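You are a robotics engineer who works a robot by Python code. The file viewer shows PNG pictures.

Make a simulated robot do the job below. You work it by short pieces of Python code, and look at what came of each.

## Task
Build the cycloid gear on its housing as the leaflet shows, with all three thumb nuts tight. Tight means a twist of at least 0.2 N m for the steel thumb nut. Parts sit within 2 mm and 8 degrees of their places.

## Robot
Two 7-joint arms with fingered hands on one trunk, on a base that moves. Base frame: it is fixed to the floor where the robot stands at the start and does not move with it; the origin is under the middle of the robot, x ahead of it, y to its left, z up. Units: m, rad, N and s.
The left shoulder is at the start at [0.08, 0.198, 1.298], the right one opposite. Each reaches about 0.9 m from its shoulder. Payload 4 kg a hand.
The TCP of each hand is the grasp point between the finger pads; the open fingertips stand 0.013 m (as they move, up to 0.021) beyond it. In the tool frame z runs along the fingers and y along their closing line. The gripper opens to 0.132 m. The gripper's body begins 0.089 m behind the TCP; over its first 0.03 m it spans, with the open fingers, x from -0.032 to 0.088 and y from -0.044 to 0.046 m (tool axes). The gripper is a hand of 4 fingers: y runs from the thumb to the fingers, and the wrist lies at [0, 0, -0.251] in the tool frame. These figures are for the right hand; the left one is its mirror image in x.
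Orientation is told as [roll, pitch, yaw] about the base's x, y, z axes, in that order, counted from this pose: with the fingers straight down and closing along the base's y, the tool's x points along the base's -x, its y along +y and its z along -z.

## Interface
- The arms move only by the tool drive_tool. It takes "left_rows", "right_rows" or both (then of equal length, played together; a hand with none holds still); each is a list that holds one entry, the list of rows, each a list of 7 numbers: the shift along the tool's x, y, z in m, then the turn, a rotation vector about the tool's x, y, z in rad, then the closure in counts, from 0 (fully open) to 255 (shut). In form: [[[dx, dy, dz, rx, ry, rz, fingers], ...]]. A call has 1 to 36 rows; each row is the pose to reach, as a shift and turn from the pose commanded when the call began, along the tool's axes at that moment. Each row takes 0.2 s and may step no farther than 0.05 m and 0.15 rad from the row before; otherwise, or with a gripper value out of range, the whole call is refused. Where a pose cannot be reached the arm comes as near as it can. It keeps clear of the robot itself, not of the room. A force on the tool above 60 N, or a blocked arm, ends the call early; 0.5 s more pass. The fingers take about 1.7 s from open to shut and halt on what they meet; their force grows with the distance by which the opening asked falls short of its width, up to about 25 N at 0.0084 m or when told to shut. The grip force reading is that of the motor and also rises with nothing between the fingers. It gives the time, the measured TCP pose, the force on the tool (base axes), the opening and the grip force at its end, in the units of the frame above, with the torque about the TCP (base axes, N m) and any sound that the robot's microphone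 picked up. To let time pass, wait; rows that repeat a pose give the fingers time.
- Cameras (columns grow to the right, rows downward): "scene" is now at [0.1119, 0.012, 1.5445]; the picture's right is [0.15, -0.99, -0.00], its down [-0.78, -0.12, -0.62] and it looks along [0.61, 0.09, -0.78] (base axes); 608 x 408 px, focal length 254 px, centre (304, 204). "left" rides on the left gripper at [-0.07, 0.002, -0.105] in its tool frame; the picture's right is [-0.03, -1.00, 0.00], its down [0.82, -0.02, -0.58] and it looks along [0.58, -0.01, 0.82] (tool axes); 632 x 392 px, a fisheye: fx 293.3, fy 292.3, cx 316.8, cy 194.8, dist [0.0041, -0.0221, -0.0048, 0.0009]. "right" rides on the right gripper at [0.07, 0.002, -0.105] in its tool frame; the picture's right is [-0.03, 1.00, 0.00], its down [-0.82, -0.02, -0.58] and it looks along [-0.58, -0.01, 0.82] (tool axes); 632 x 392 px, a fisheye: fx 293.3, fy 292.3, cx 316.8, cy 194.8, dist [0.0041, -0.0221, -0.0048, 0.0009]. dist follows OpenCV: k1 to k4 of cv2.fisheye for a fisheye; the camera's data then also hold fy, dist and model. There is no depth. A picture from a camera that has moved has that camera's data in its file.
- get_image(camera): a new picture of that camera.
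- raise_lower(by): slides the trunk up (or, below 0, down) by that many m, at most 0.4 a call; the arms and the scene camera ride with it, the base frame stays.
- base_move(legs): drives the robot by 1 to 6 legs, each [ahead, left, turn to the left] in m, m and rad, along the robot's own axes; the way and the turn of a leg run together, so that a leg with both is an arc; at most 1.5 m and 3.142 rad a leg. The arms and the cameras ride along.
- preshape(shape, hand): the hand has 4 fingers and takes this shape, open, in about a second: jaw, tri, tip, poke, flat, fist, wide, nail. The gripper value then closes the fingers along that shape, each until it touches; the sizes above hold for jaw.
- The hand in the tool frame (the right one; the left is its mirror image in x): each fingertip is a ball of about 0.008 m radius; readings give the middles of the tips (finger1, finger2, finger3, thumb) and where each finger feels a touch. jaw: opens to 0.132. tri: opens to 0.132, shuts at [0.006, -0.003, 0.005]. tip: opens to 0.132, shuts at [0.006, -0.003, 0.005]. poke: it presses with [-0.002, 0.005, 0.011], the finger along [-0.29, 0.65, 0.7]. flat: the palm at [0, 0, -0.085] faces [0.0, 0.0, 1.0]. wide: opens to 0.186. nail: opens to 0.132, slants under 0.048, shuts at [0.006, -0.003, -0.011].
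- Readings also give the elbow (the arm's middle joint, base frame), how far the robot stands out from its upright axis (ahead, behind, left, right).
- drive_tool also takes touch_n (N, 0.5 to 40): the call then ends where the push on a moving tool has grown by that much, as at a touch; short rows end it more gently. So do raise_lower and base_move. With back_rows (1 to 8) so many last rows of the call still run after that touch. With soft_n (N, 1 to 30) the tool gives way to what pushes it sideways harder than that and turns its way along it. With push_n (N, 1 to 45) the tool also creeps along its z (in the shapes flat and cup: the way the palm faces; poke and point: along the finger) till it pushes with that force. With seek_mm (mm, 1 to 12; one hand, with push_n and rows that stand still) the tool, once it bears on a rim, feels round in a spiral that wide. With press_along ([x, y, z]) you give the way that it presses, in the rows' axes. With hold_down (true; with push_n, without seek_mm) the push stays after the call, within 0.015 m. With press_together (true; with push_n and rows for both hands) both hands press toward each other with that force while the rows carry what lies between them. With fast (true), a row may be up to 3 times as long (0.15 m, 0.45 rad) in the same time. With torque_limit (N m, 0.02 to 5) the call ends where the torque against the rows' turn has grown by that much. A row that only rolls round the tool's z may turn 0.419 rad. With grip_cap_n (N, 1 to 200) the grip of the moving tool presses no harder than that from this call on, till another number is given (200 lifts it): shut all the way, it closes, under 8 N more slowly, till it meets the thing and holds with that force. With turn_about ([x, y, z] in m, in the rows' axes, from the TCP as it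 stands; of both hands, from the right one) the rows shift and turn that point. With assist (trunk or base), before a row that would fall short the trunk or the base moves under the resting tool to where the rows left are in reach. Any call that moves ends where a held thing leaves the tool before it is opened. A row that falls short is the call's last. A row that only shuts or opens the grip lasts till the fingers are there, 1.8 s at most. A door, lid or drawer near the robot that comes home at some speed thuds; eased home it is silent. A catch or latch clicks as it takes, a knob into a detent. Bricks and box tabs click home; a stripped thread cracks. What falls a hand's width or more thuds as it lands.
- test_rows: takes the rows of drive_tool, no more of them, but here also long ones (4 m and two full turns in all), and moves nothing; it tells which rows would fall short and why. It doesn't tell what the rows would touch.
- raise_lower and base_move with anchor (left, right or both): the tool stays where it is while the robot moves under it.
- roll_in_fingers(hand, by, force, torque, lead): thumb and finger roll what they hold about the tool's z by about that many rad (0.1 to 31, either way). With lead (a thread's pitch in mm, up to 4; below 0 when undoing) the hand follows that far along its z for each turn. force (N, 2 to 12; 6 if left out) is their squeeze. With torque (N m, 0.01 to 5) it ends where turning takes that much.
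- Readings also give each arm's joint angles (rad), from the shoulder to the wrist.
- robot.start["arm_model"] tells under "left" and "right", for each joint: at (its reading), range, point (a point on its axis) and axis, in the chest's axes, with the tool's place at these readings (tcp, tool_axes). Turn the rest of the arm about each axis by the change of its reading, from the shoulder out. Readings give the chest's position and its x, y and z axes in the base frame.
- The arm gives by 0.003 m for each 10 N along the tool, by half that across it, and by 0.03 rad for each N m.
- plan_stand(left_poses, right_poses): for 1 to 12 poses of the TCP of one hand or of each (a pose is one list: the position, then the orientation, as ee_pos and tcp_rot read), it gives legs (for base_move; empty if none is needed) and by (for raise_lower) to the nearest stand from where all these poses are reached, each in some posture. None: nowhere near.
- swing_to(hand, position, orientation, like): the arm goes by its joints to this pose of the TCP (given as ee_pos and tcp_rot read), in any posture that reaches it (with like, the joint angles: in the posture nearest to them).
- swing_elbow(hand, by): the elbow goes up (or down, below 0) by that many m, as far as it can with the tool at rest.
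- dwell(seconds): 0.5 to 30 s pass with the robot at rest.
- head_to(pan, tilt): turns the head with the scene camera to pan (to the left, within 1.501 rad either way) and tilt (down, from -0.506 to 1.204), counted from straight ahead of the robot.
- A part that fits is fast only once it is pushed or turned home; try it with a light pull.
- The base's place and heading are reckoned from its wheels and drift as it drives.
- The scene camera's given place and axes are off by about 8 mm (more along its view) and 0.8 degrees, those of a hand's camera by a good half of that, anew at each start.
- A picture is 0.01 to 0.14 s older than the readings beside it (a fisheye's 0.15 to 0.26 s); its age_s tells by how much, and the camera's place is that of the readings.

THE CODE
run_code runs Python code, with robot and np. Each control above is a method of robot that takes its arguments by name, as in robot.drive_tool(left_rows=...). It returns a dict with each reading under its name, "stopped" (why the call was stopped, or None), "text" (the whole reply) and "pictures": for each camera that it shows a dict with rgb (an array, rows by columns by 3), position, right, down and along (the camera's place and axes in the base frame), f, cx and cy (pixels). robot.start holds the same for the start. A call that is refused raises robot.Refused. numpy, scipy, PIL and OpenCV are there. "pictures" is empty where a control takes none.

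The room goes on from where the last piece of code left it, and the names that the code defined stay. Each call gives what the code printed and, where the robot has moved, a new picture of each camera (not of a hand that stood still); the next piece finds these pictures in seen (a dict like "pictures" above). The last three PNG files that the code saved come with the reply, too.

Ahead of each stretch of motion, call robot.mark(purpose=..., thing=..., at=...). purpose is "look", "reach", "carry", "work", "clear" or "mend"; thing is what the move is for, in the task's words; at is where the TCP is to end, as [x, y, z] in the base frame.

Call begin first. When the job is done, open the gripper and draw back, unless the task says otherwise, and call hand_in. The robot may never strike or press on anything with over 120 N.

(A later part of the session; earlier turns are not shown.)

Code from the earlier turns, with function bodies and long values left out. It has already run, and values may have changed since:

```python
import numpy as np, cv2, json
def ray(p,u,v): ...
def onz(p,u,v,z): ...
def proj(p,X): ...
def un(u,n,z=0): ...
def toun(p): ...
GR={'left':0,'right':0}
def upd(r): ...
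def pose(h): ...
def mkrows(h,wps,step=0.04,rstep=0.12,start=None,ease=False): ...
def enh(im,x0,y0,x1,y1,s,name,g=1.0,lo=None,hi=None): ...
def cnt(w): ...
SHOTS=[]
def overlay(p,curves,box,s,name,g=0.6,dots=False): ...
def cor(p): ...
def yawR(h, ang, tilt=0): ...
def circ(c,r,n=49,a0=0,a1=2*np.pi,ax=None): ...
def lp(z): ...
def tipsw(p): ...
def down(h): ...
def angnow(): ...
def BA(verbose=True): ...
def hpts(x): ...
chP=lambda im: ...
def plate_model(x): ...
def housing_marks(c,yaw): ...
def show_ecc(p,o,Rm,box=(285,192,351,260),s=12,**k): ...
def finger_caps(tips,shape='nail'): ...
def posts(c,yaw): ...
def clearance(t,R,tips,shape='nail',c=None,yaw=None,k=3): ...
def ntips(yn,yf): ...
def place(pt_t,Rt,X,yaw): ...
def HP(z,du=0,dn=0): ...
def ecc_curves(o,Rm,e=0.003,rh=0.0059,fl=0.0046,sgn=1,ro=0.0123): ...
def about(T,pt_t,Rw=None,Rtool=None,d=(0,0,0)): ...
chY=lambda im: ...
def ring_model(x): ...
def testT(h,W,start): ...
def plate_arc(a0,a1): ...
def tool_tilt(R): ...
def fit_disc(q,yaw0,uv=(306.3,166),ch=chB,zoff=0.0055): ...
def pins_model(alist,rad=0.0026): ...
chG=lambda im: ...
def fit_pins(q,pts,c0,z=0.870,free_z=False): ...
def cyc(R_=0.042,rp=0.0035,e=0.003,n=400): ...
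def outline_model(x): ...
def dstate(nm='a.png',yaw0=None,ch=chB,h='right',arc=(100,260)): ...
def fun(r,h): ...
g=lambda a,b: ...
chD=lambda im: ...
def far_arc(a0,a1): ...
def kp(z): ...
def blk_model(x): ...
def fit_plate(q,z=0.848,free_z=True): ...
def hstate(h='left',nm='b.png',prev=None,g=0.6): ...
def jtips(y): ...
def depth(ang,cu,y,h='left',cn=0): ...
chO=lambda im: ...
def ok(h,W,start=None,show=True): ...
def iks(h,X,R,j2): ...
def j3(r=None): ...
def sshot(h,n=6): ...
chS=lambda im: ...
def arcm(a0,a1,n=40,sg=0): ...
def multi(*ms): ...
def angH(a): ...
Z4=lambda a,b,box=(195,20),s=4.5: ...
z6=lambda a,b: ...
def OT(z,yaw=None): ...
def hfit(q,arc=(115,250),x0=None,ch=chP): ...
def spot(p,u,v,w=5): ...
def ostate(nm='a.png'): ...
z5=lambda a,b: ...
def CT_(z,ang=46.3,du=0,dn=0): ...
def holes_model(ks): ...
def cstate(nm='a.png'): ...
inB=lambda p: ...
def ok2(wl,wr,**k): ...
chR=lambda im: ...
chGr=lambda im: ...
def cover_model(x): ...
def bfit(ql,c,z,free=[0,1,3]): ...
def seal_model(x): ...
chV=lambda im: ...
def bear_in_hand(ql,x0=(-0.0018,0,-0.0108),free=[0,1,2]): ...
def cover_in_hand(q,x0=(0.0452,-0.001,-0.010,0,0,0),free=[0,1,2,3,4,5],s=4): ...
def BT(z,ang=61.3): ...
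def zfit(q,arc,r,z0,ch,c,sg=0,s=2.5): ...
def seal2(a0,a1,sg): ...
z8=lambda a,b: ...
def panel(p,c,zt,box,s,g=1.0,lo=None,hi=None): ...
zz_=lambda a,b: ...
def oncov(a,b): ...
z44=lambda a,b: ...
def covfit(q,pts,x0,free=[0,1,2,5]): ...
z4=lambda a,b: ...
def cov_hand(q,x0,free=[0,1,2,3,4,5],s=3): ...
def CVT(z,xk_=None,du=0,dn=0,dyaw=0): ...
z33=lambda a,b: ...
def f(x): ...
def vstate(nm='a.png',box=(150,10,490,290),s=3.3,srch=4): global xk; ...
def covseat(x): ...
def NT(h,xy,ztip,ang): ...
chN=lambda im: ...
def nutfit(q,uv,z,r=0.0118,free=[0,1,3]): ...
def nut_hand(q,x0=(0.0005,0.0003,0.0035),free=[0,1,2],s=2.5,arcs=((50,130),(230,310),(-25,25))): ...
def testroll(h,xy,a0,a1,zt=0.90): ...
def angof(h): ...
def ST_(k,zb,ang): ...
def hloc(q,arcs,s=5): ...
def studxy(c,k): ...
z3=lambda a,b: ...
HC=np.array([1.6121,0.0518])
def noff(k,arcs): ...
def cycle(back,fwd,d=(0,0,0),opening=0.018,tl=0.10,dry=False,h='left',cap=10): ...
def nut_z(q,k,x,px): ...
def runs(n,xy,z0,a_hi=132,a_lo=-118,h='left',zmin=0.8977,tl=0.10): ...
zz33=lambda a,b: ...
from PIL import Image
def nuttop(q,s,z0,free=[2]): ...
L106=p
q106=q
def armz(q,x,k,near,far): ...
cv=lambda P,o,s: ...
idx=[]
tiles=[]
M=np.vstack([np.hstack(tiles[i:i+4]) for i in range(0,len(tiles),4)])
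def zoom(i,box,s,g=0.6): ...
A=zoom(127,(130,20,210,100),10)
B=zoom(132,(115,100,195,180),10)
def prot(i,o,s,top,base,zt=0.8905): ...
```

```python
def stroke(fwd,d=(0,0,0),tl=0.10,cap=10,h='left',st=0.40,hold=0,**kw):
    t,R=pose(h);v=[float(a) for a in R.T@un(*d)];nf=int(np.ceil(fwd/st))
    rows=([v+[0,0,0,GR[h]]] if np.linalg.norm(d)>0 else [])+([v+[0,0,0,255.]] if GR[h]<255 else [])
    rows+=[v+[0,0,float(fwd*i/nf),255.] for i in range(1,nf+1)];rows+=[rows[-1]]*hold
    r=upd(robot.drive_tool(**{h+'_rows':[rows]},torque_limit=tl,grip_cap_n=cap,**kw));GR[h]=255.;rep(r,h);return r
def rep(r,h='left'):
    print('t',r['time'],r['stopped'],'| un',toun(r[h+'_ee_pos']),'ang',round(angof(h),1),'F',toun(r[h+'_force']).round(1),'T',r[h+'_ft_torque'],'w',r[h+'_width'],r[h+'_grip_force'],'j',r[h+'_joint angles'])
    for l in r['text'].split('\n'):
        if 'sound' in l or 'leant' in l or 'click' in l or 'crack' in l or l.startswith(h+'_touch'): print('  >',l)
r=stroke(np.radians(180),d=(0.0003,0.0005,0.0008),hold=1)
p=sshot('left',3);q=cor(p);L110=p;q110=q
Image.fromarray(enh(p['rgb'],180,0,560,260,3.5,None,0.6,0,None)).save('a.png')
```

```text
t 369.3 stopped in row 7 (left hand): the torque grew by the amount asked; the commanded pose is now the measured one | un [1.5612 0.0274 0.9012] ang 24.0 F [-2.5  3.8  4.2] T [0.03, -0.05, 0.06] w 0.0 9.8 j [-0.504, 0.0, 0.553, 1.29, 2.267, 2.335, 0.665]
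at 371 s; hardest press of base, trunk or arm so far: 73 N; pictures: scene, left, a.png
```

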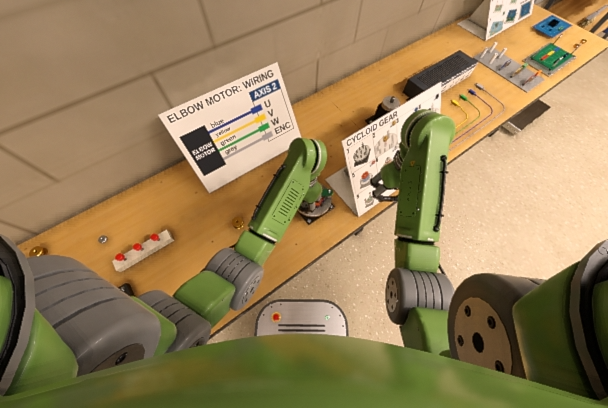

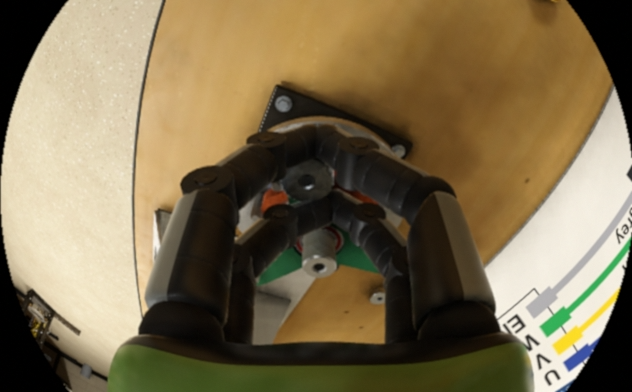

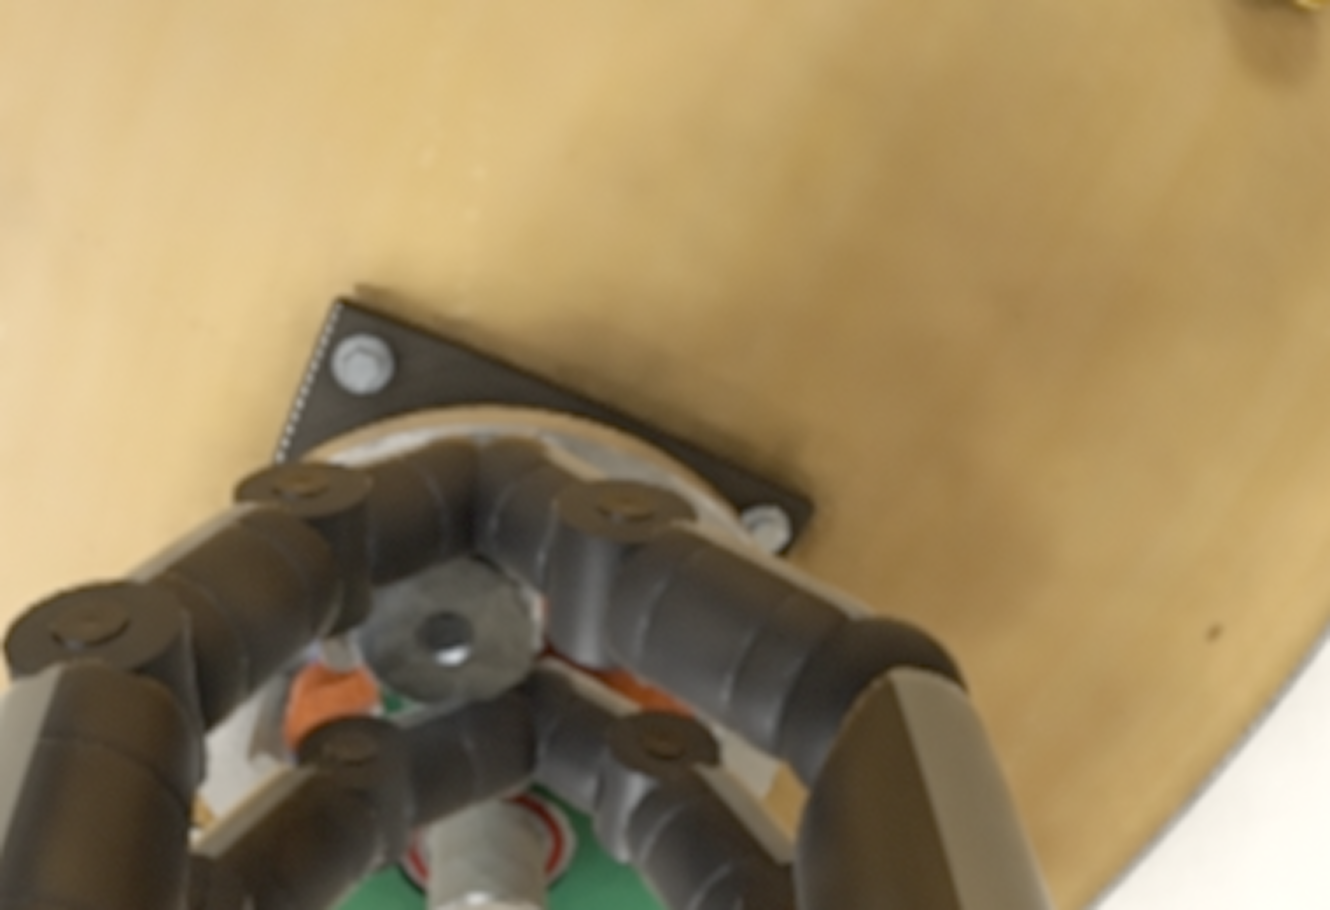

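```python
print(r['text'])
q=q110
A=enh(L110['rgb'],250,190,390,300,8,None,0.5,0,None);Image.fromarray(A).save('a.png')
x=hloc(q,[(150,260)]);print(x)
cur=[proj(q,circ(un(*x[:2],0.9035),0.0092)),proj(q,circ(un(*x[:2],0.883),0.016)),proj(q,circ(un(*studxy(x,211),0.8985),0.0129)),proj(q,circ(un(*x[:2],0.848),0.0656))]
overlay(q,cur,(220,90,420,300),5,'b.png',g=0.5,dots=True)
A=zoom(129,(350,20,490,150),8,0.5);Image.fromarray(A).save('c.png')
```

```text
time: 369.3
left_ee_pos: [1.4331, -0.62, 0.9012]
left_tcp_rot: [-0.01, -0.003, 3.134]
left_force: [-0.7, 4.5, 4.2]
left_ft_torque: [0.03, -0.05, 0.06]
left_width: 0.0
left_grip_force: 9.8
left_shape: jaw
left_fingertips: [[-0.0179, 0.0032, 0.0053], [0.0174, -0.0025, 0.0006], [0.0174, -0.0091, 0.0068], [-0.0191, -0.0036, 0.0051]]
left_joint angles: [-0.504, 0.0, 0.553, 1.29, 2.267, 2.335, 0.665]
left_elbow: [1.1309, -0.6336, 1.1068]
right_ee_pos: [1.5375, -0.8285, 0.9997]
right_tcp_rot: [0.004, 0.002, 0.582]
right_force: [0.4, -0.6, -0.3]
right_ft_torque: [0.0, 0.03, -0.02]
right_width: 0.0001
right_grip_force: 10.1
right_shape: nail
right_fingertips: [[0.0181, 0.004, -0.0125], [-0.0178, 0.0044, -0.0118], [-0.0177, -0.0036, -0.012], [0.0191, -0.0045, -0.0121]]
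right_joint angles: [0.11, -0.478, 1.246, 1.248, 1.983, 2.716, 0.253]
right_elbow: [1.27, -0.9494, 1.1555]
left joints allow a turn about the tool's z of: [3.84, -2.443]
trunk travel left (down, up): [-0.807, 0.033]
robot x, y, heading: [1.0383, -0.8482, 0.539]
stands out: [0.506, 0.275, 0.289, 0.299]
chest position: [1.0441, -0.8467, 1.397]
chest axes: [[0.86, 0.5103, -0.0015], [-0.5103, 0.86, 0.0009], [0.0017, 0.0, 1.0]]
head pan, tilt: [0.002, 1.1]
hardest press of base, trunk or arm so far: 73 N
stops so far: 2, the hardest at 62 N
stopped in row 7 (left hand): the torque grew by the amount asked; the commanded pose is now the measured one
n 41 / 55 med 0.337
[1.6109 0.0513 0.848  0.0656]
at 371 s; hardest press of base, trunk or arm so far: 73 N; pictures: a.png, b.png, c.png
```

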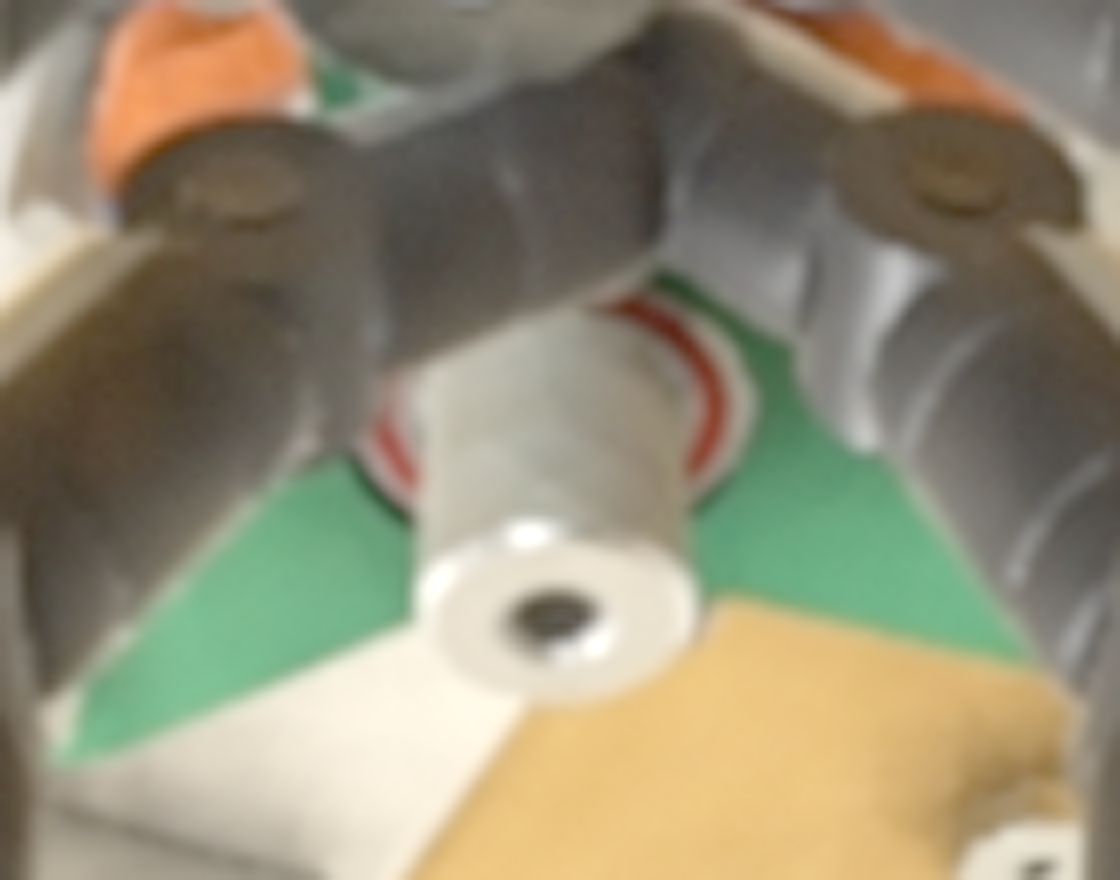

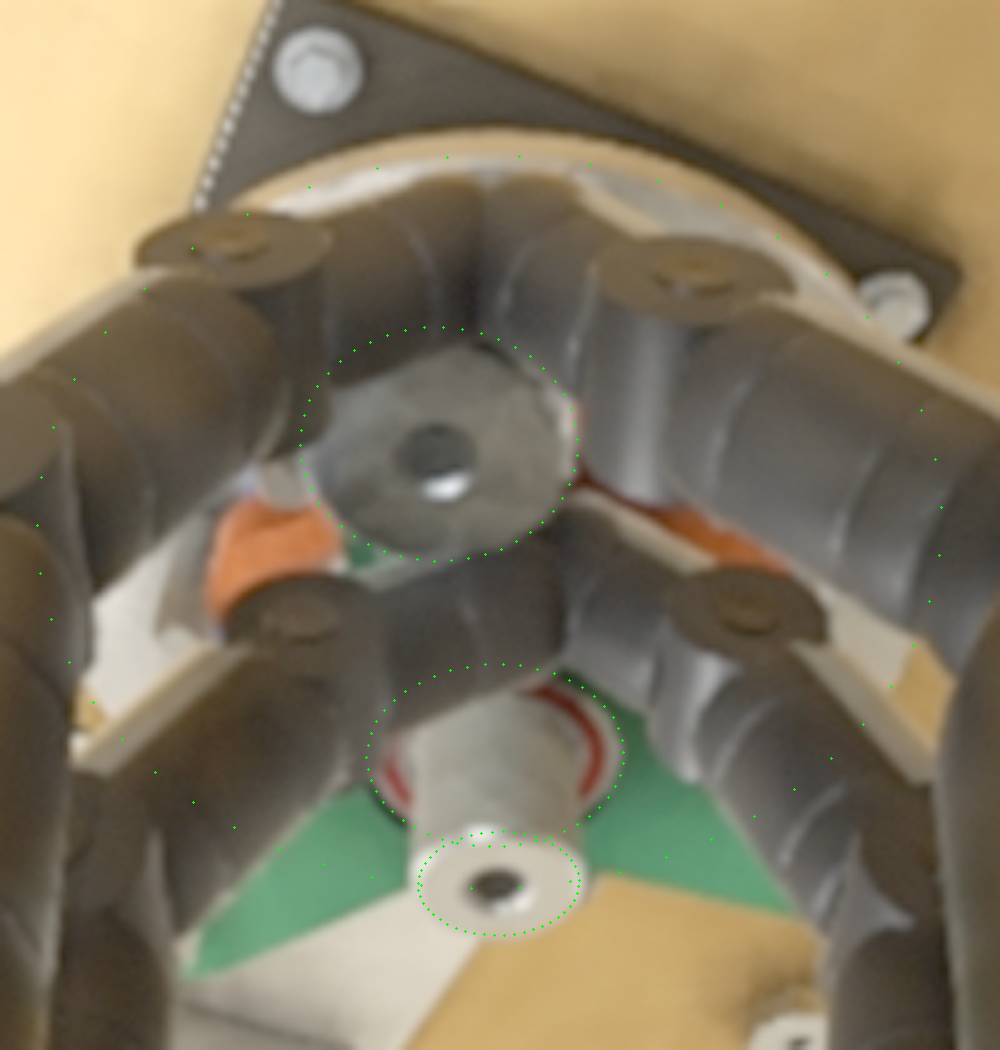

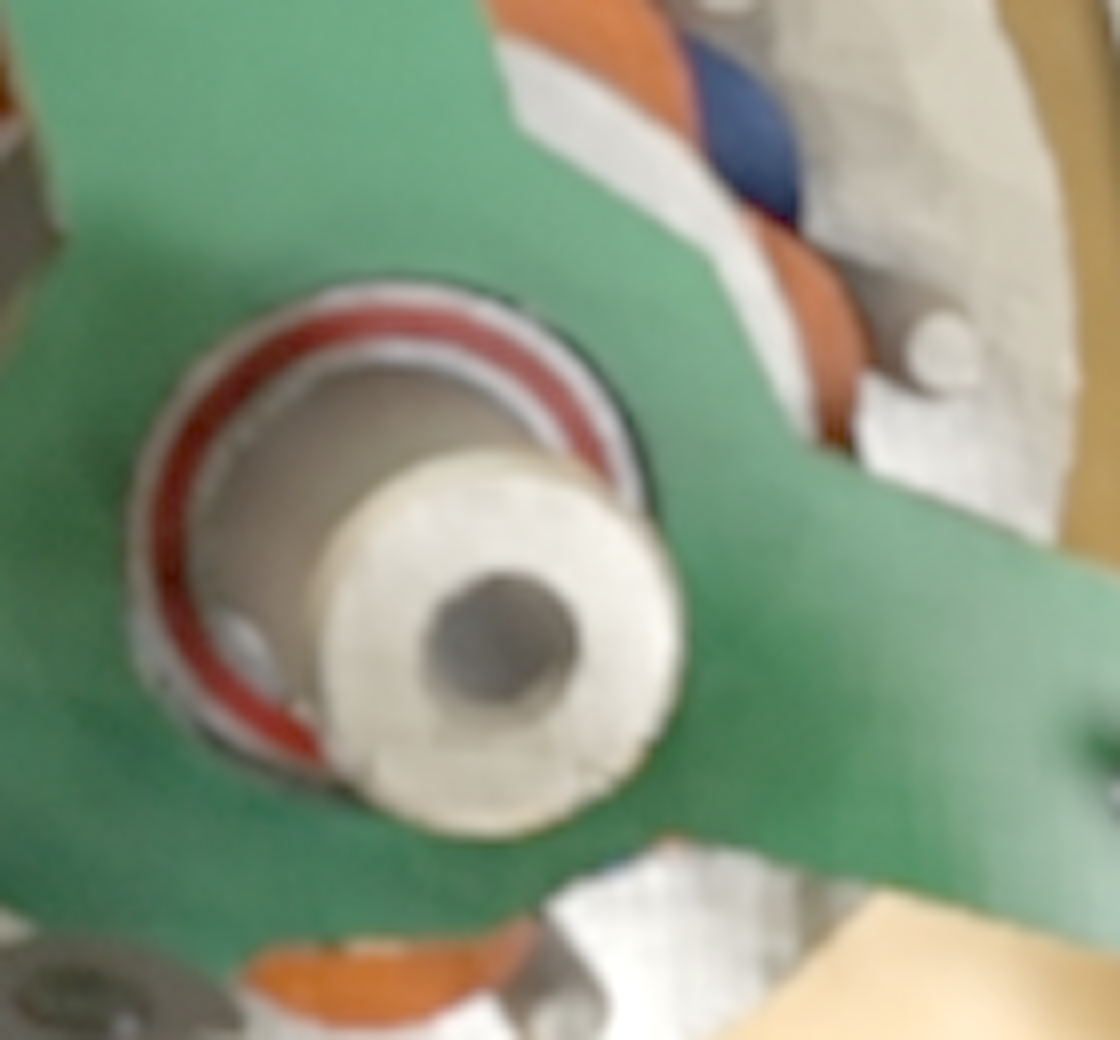

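```python
P=toun(pose('left')[0])
robot.mark(purpose='mend',thing='thumb nut (regrip it centred and higher)',at=[float(a) for a in un(1.5637,0.0230,0.903)])
t,R=pose('left');g=cnt(0.019)
rows=[[0,0,0,0,0,0,g]]+mkrows('left',[(un(1.5637,0.0230,0.9030),yawR('left',angof('left')),g,0.004)])
for w in rows: w[6]=g
rows+=[rows[-1]]*2
r=upd(robot.drive_tool(left_rows=[rows],touch_n=10));GR['left']=g;rep(r)
p=sshot('left',4);q=cor(p);L111=p;q111=q
Image.fromarray(enh(p['rgb'],170,80,470,310,4,None,0.6,0,None)).save('a.png')
```

```text
t 374.1 None | un [1.5649 0.0212 0.9012] ang 24.4 F [-0.1  0.8 -1.2] T [0.02, -0.01, -0.01] w 0.0181 0.0 j [-0.513, -0.002, 0.552, 1.297, 2.276, 2.337, 0.679]
at 374 s; hardest press of base, trunk or arm so far: 73 N; pictures: scene, left, a.png
```

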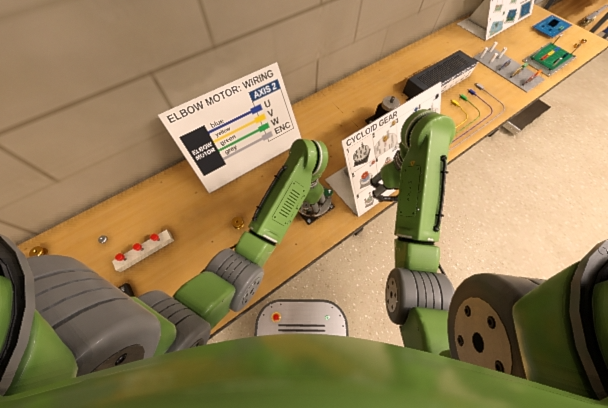

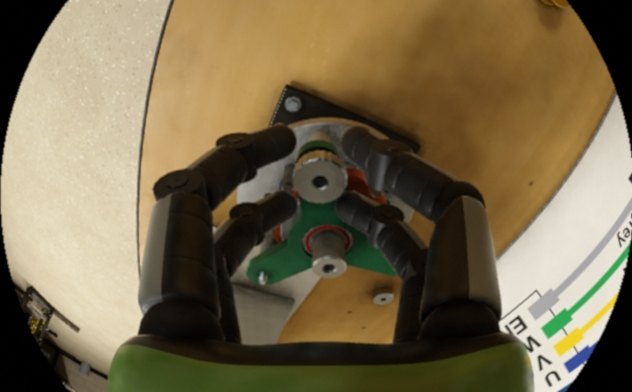

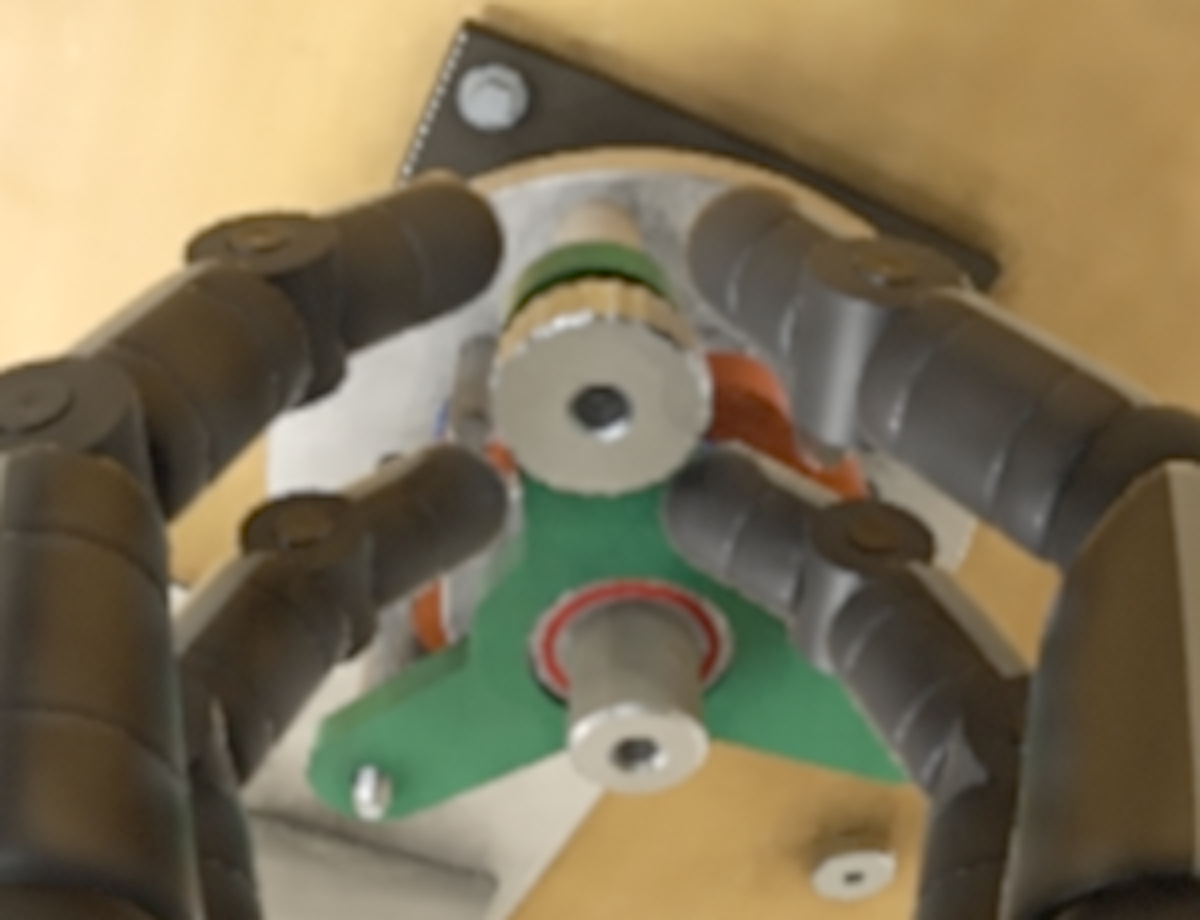

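```python
q=q111;t,R=q['T'];print(toun(t))
im=L111['rgb'];col=im[120:275,319:322].mean(1)
for i,c in enumerate(col):
    if 12<=i<=45 or 78<=i<=88 or 100<=i<=115: print(i+120,c.round(0))
x=hloc(q,[(165,255)],s=2.5);print(x)
Image.fromarray(enh(im,280,105,370,215,10,None,0.5,0,None)).save('a.png')
Image.fromarray(enh(im,240,205,400,295,8,None,0.5,0,None)).save('b.png')
```

```text
[1.5643 0.0207 0.9019]
132 [92. 78. 59.]
133 [98. 82. 62.]
134 [100.  83.  61.]
135 [101.  84.  60.]
136 [104.  85.  61.]
137 [106.  88.  62.]
138 [103.  87.  61.]
139 [88. 79. 52.]
140 [63. 63. 36.]
141 [42. 51. 22.]
142 [35. 49. 20.]
143 [34. 50. 22.]
144 [34. 50. 22.]
145 [32. 47. 22.]
146 [23. 36. 16.]
147 [ 9. 17.  3.]
148 [6. 7. 0.]
149 [28. 22.  4.]
150 [73. 57. 30.]
151 [112.  89.  52.]
152 [122.  96.  53.]
153 [121.  94.  50.]
154 [120.  93.  48.]
155 [119.  92.  49.]
156 [117.  92.  51.]
157 [109.  88.  54.]
158 [93. 79. 53.]
159 [77. 69. 52.]
160 [76. 71. 58.]
161 [81. 76. 63.]
162 [84. 80. 66.]
163 [86. 82. 67.]
164 [87. 82. 68.]
165 [87. 83. 68.]
198 [95. 89. 75.]
199 [97. 90. 76.]
200 [99. 93. 78.]
201 [95. 92. 77.]
202 [79. 81. 66.]
203 [50. 61. 44.]
204 [26. 46. 28.]
205 [17. 44. 25.]
206 [16. 46. 25.]
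207 [16. 47. 26.]
208 [16. 48. 27.]
220 [19. 50. 30.]
221 [19. 49. 30.]
222 [19. 49. 29.]
223 [20. 46. 28.]
224 [31. 47. 31.]
225 [52. 50. 37.]
226 [71. 44. 35.]
227 [77. 29. 23.]
228 [78. 24. 19.]
229 [75. 29. 25.]
230 [65. 35. 30.]
231 [51. 36. 30.]
232 [40. 33. 27.]
233 [37. 34. 27.]
234 [40. 37. 29.]
235 [44. 40. 32.]
n 25 / 45 med 0.128
[1.6129 0.0507 0.848  0.0656]
at 374 s; hardest press of base, trunk or arm so far: 73 N; pictures: a.png, b.png
```

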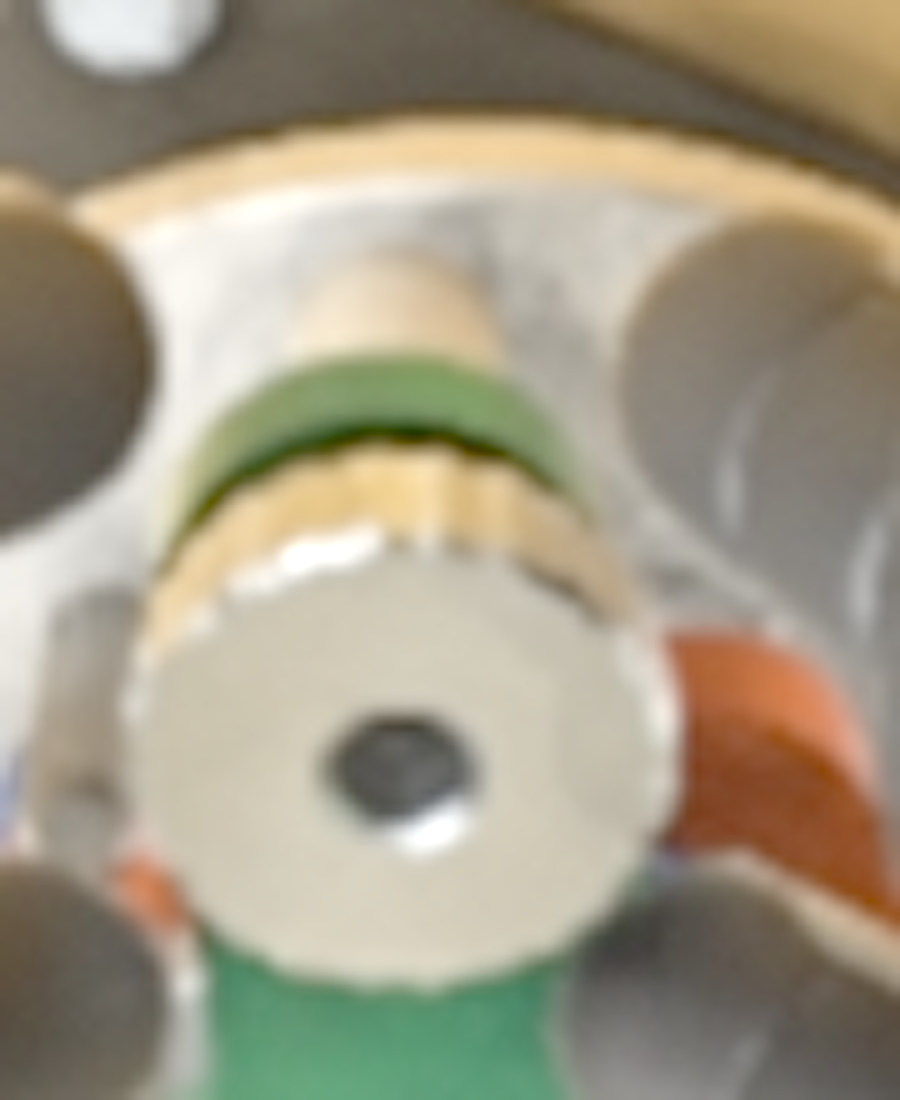

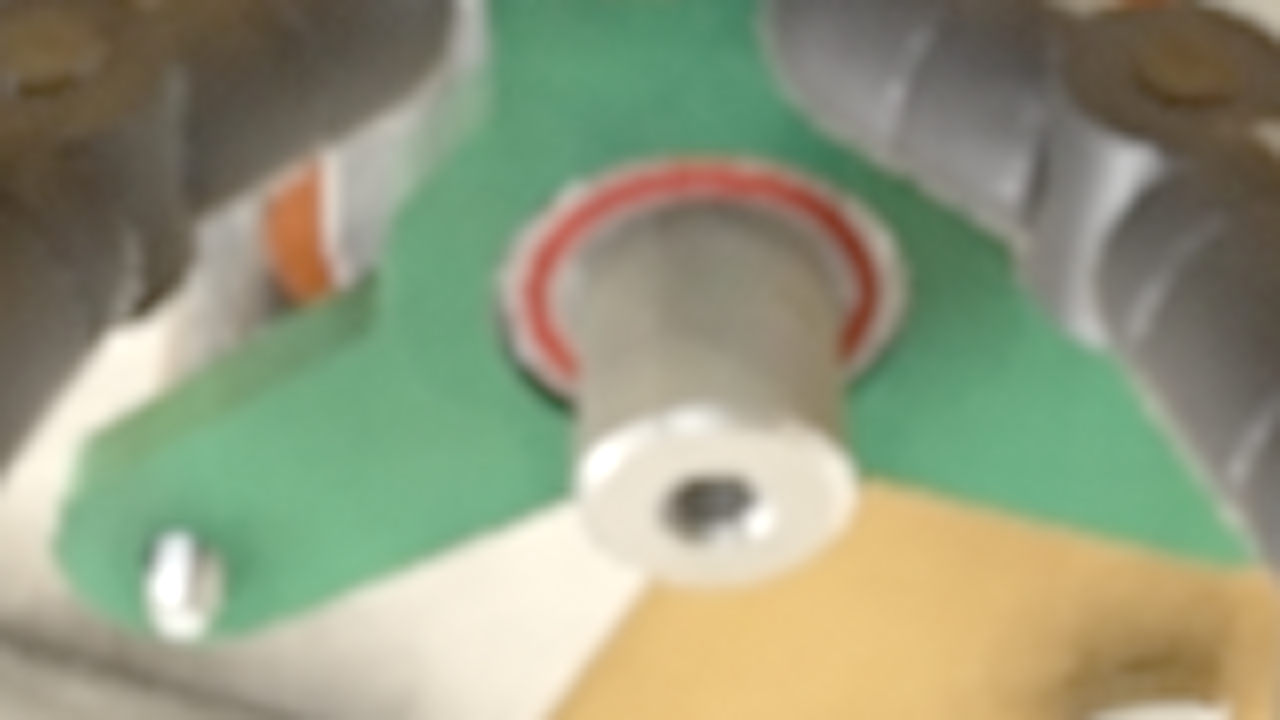

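```python
q=q111;C=toun(q['position']);x=np.array([1.6129,0.0507]);s=studxy(x,211);print(s)
e=(s-C[:2]);e/=np.linalg.norm(e)
def zat(row,rad,s=s,colx=319.5):
    o,d=ray(q,colx,row);o=toun(o);d=toun(d);lam=((s+e*rad-o[:2])@e)/(d[:2]@e);return round((o+lam*d)[2],4)
print('post foot',zat(129.7,-0.007),'cover bot',zat(139.8,-0.012),'cover top',zat(146.2,-0.012),'nut bot',zat(149.7,-0.0129),'nut top near',zat(158.3,-0.0125),'far',zat(202.9,0.0129),'hole',zat(182.3,0))
for nm,px,zz in (('shaft top',(240+717/8-.5,205+502/8-.5),0.9035),('ring',(240+705/8-.5,205+297/8-.5),0.883)):
    o,d=ray(q,*px);o=toun(o);d=toun(d);lam=((x-o[:2])@d[:2])/(d[:2]@d[:2]);print(nm,o+lam*d)
cur=[]
for k in (331,):
    ss=studxy(x,k);cur+=[proj(q,circ(un(*ss,0.8905),0.003)),proj(q,circ(un(*ss,0.883),0.003)),proj(q,circ(un(*ss,0.883),0.012))]
cur+=[proj(q,circ(un(*x,0.883),0.0163)),proj(q,circ(un(*x,0.9035),0.0098))]
overlay(q,cur,(240,205,400,295),8,'a.png',g=0.5,dots=True)
```

```text
[1.5651 0.0216]
post foot 0.8536 cover bot 0.8789 cover top 0.8863 nut bot 0.8919 nut top near 0.8997 far 0.899 hole 0.9001
shaft top [1.6127 0.0511 0.9042]
ring [1.6128 0.0509 0.8829]
at 374 s; hardest press of base, trunk or arm so far: 73 N; pictures: a.png
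```

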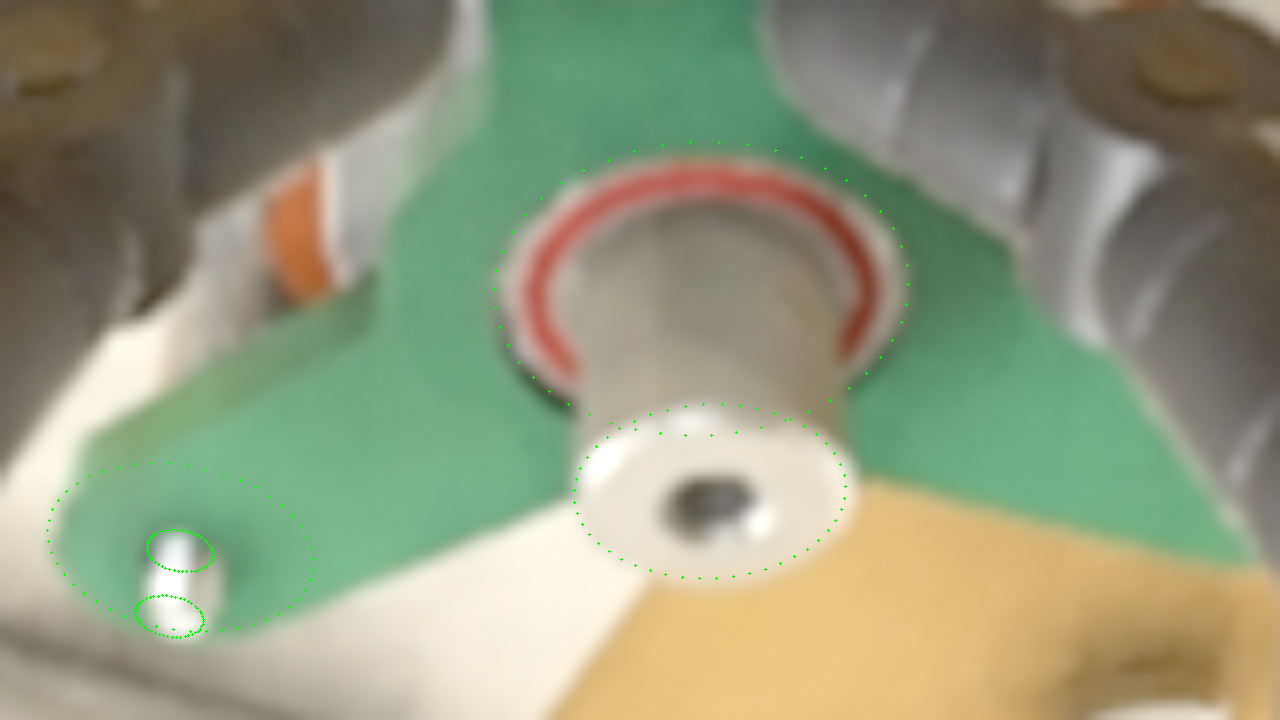

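```python
robot.mark(purpose='work',thing='thumb nut (run it down on its stud)',at=[float(a) for a in un(1.5645,0.022,0.902)])
t,R=pose('left');v=[float(a) for a in R.T@un(-0.0002,0.0008,0.0012)]
r=upd(robot.drive_tool(left_rows=[[v+[0,0,0,GR['left']],v+[0,0,0,255.]]],grip_cap_n=8));GR['left']=255.;rep(r);print(r['left_fingertips'])
r=stroke(np.radians(124),tl=0.10,cap=8,push_n=2,hold=1);print(r['left_fingertips'])
print([l for l in r['text'].split('\n') if 'push' in l or 'crept' in l or 'mean' in l])
p=sshot('left',3);q=cor(p);L112=p;q112=q
Image.fromarray(enh(p['rgb'],170,0,520,240,3.5,None,0.6,0,None)).save('a.png')
```

```text
t 375.8 None | un [1.5646 0.0216 0.9031] ang 24.4 F [1.  0.4 0.2] T [0.0, -0.03, 0.0] w 0.0 5.5 j [-0.511, 0.0, 0.553, 1.295, 2.274, 2.342, 0.675]
[[-0.0176, 0.0058, 0.0054], [0.0183, 0.0058, 0.005], [0.018, -0.0061, 0.0046], [-0.0195, -0.0061, 0.0052]]
t 377.7 None | un [1.5646 0.0221 0.9006] ang -99.7 F [-1.2  1.7  1.9] T [-0.01, 0.0, 0.03] w 0.0 5.8 j [-0.511, -0.113, 0.812, 1.079, 2.354, 2.218, -1.408]
[[-0.0176, 0.0058, 0.0054], [0.0179, 0.0054, 0.0052], [0.0184, -0.0056, 0.0057], [-0.0193, -0.0047, 0.0057]]
[]
at 378 s; hardest press of base, trunk or arm so far: 73 N; pictures: scene, left, a.png
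```

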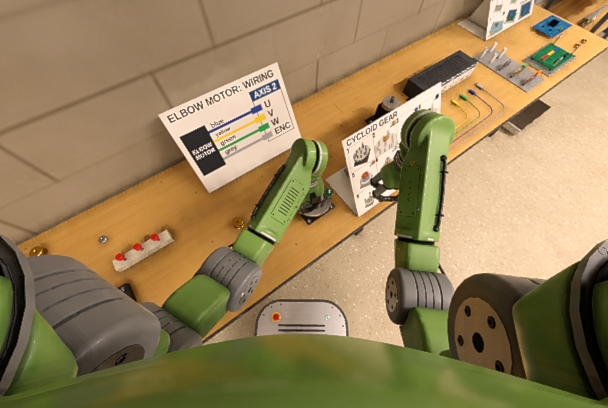

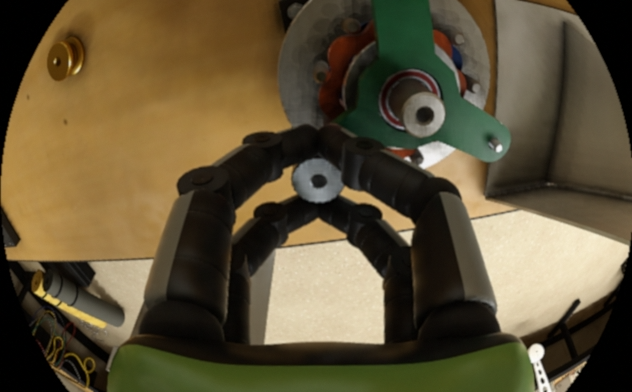

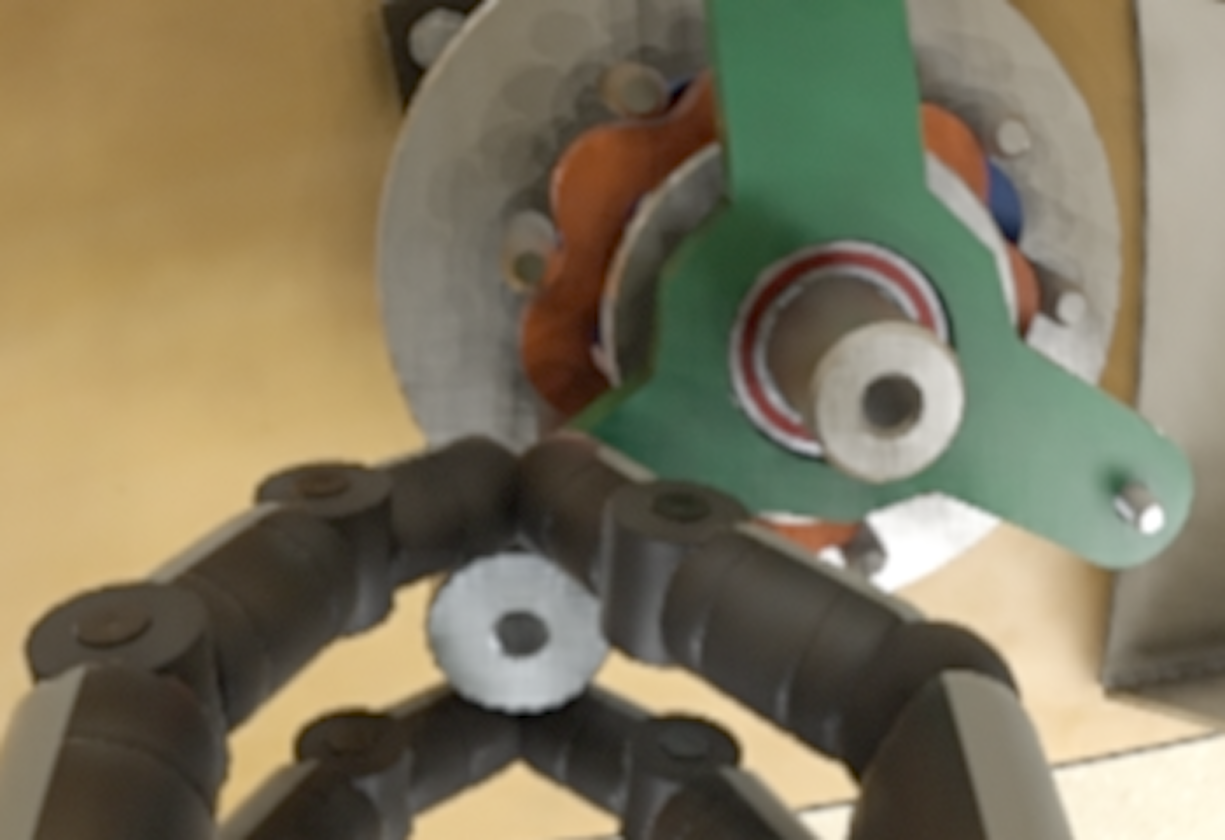

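```python
def nuth(q,k,arcs,verbose=False):
    import io,contextlib
    with contextlib.redirect_stdout(io.StringIO()):
        x=hloc(q,arcs);t,R=q['T']
        s=studxy(x,k);zz=0.898
        xa,m=nut_hand(q,tuple(R.T@(un(*s,zz)-t)),free=[0,1],s=4)
        xa,m=nut_hand(q,tuple(xa),free=[0,1],s=2)
    px=proj(q,t+R@xa)[0];zz,dd=nut_z(q,k,x,px)
    print('housing',x[:2],'px',px.round(1),'nut top',round(zz,4),'miss mm',round(dd*1000,1),'tcp',toun(t),'stud',s);return x,zz
for i in (129,130):
    nuth(cor(SHOTS[i]),211,[(115,195),(0,60)])
nuth(q112,211,[(115,195),(0,60)])
```

```text
housing [1.6119 0.0514] px [319.7 183.3] nut top 0.9008 miss mm 0.1 tcp [1.5635 0.0228 0.9006] stud [1.5641 0.0223]
housing [1.6115 0.0513] px [319.6 182.1] nut top 0.9013 miss mm 1.1 tcp [1.564  0.0214 0.9006] stud [1.5637 0.0222]
housing [1.6117 0.052 ] px [318.2 180. ] nut top 0.8997 miss mm 0.2 tcp [1.564  0.022  0.9006] stud [1.5639 0.0229]
at 378 s; hardest press of base, trunk or arm so far: 73 N; pictures: none, as the robot has not moved
```

```python
def cyc(back,fwd,d=(0,0,0),opening=0.018,tl=0.10,h='left',cap=8,st=0.41,hold=0,**kw):
    t,R=pose(h);v=np.array(R.T@un(*d));go_=cnt(opening)
    nb=int(np.ceil(back/st));nf=int(np.ceil(fwd/st));f=lambda s:[float(a) for a in v*s]
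    rows=[[0,0,0,0,0,0,go_]]
    rows+=[f(min(1,i/1.))+[0,0,float(-back*i/nb),go_] for i in range(1,nb+1)]
    rows+=[f(1)+[0,0,float(-back),255.]]
    rows+=[f(1)+[0,0,float(-back+fwd*i/nf),255.] for i in range(1,nf+1)];rows+=[rows[-1]]*hold
    r=upd(robot.drive_tool(**{h+'_rows':[rows]},torque_limit=tl,grip_cap_n=cap,**kw));GR[h]=255.;rep(r,h);return r
def run2(n,xy,zs,a_hi=88,a_lo=-100,h='left',**kw):
    for i in range(n):
        P=toun(pose(h)[0]);zt=zs[min(i,len(zs)-1)]
        d=(0.5*(xy[0]-P[0]),0.5*(xy[1]-P[1]),0.8*(zt-P[2]))
        a=angof(h)
        while a>a_lo+270: a-=360
        r=cyc(np.radians(a_hi-a),np.radians(a_hi-a_lo),d,h=h,hold=1 if i==n-1 else 0,**kw)
        if r['stopped']: break
    return r
SB=np.array([1.5643,0.0222])
r=run2(2,SB,[0.9022,0.902],touch_n=20)
if not r['stopped']:
    p=sshot('left',3);q=cor(p);nuth(q,211,[(115,195),(0,60)])
```

```text
t 383.7 None | un [1.564  0.0226 0.9015] ang -100.0 F [-1.2  1.   1.1] T [-0.01, 0.05, 0.0] w 0.0 6.7 j [-0.51, -0.103, 0.789, 1.1, 2.346, 2.238, -1.428]
t 390.0 None | un [1.5636 0.0227 0.9007] ang -99.9 F [-0.9  1.   1.3] T [-0.04, -0.04, 0.01] w 0.0 5.1 j [-0.511, -0.093, 0.77, 1.114, 2.339, 2.246, -1.429]
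housing [1.6112 0.0522] px [318.3 177.4] nut top 0.8975 miss mm 0.4 tcp [1.5637 0.0224 0.9009] stud [1.5634 0.0231]
at 390 s; hardest press of base, trunk or arm so far: 73 N; pictures: scene
```

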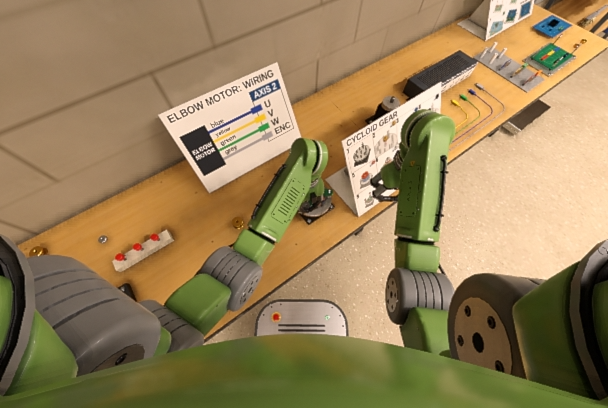

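```python
SB=np.array([1.5638,0.0224])
r=run2(2,SB,[0.9016,0.901],touch_n=20)
p=sshot('left',3);q=cor(p);L114=p;q114=q
nuth(q,211,[(115,195),(0,60)]);print(r['left_fingertips'])
Image.fromarray(enh(p['rgb'],250,0,520,240,4,None,0.6,0,None)).save('a.png')
```

```text
t 395.9 None | un [1.5639 0.0225 0.9031] ang -100.3 F [-1.8  1.7 -1.1] T [0.02, 0.02, 0.07] w 0.0 5.9 j [-0.51, -0.084, 0.742, 1.122, 2.347, 2.236, -1.433]
t 402.2 None | un [1.5652 0.0228 0.9015] ang -100.3 F [-0.4  2.3 -0.3] T [0.01, 0.04, 0.03] w 0.0 7.8 j [-0.511, -0.079, 0.724, 1.138, 2.346, 2.232, -1.424]
housing [1.6123 0.0526] px [318.5 177.2] nut top 0.8975 miss mm 0.2 tcp [1.5645 0.0226 0.9008] stud [1.5645 0.0235]
[[-0.0188, 0.0061, 0.0039], [0.0178, 0.0049, 0.0056], [0.0186, -0.0057, 0.0062], [-0.0186, -0.0053, 0.0047]]
at 402 s; hardest press of base, trunk or arm so far: 73 N; pictures: scene, a.png
```

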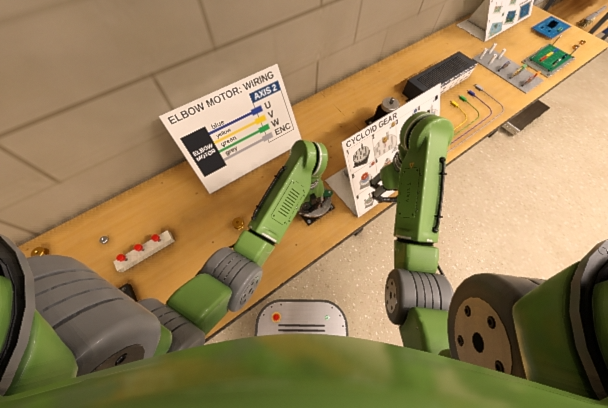

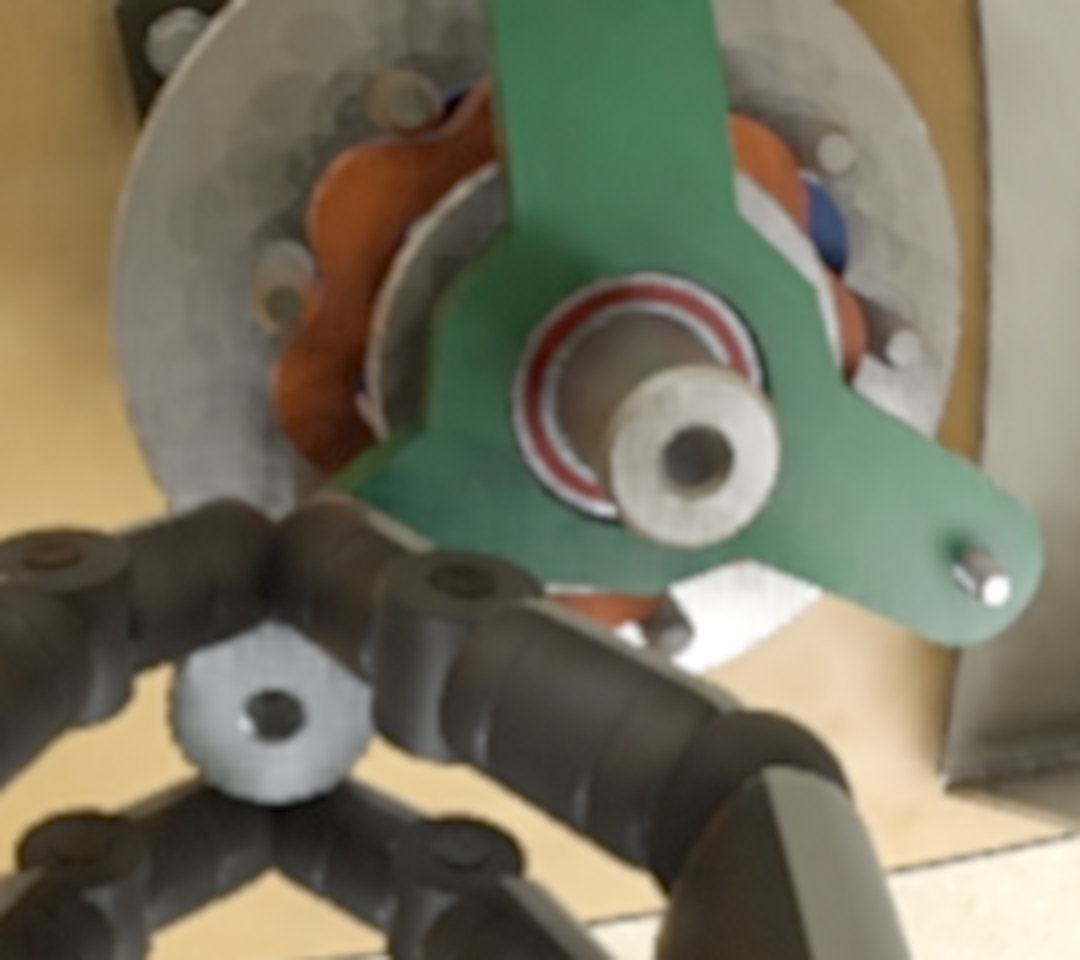

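```python
def back(a_hi,d=(0,0,0),opening=0.018,h='left',st=0.41,hold=2,**kw):
    t,R=pose(h);v=[float(a) for a in R.T@un(*d)];g=cnt(opening);a=angof(h)
    while a>a_hi: a-=360
    b=np.radians(a_hi-a);nb=int(np.ceil(b/st))
    rows=[[0,0,0,0,0,0,g]]+[v+[0,0,float(-b*i/nb),g] for i in range(1,nb+1)];rows+=[rows[-1]]*hold
    r=upd(robot.drive_tool(**{h+'_rows':[rows]},touch_n=20,**kw));GR[h]=g;rep(r,h);return r
r=back(88)
p=sshot('left',4);q=cor(p);L115=p;q115=q
Image.fromarray(np.hstack([enh(p['rgb'],260,115,360,215,8,None,0.5,0,None),enh(L106['rgb'],260,115,360,215,8,None,0.5,0,None)])).save('a.png')
Image.fromarray(enh(p['rgb'],120,60,380,300,4.5,None,0.6,0,None)).save('b.png')
nuth(q,211,[(205,330)]);nuth(q106,211,[(205,330)])
```

```text
t 405.3 None | un [1.5646 0.022  0.9002] ang 88.4 F [ 0.8  0.6 -1. ] T [-0.02, 0.0, -0.01] w 0.0174 0.0 j [-0.51, 0.101, 0.33, 1.429, 2.257, 2.37, 1.773]
housing [1.611  0.0533] px [319.4 180.2] nut top 0.894 miss mm 1.3 tcp [1.5649 0.0218 0.9   ] stud [1.5631 0.0242]
housing [1.6121 0.0521] px [315.4 183.7] nut top 0.8984 miss mm 0.4 tcp [1.5634 0.022  0.899 ] stud [1.5643 0.023 ]
at 405 s; hardest press of base, trunk or arm so far: 73 N; pictures: scene, left, a.png, b.png
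```

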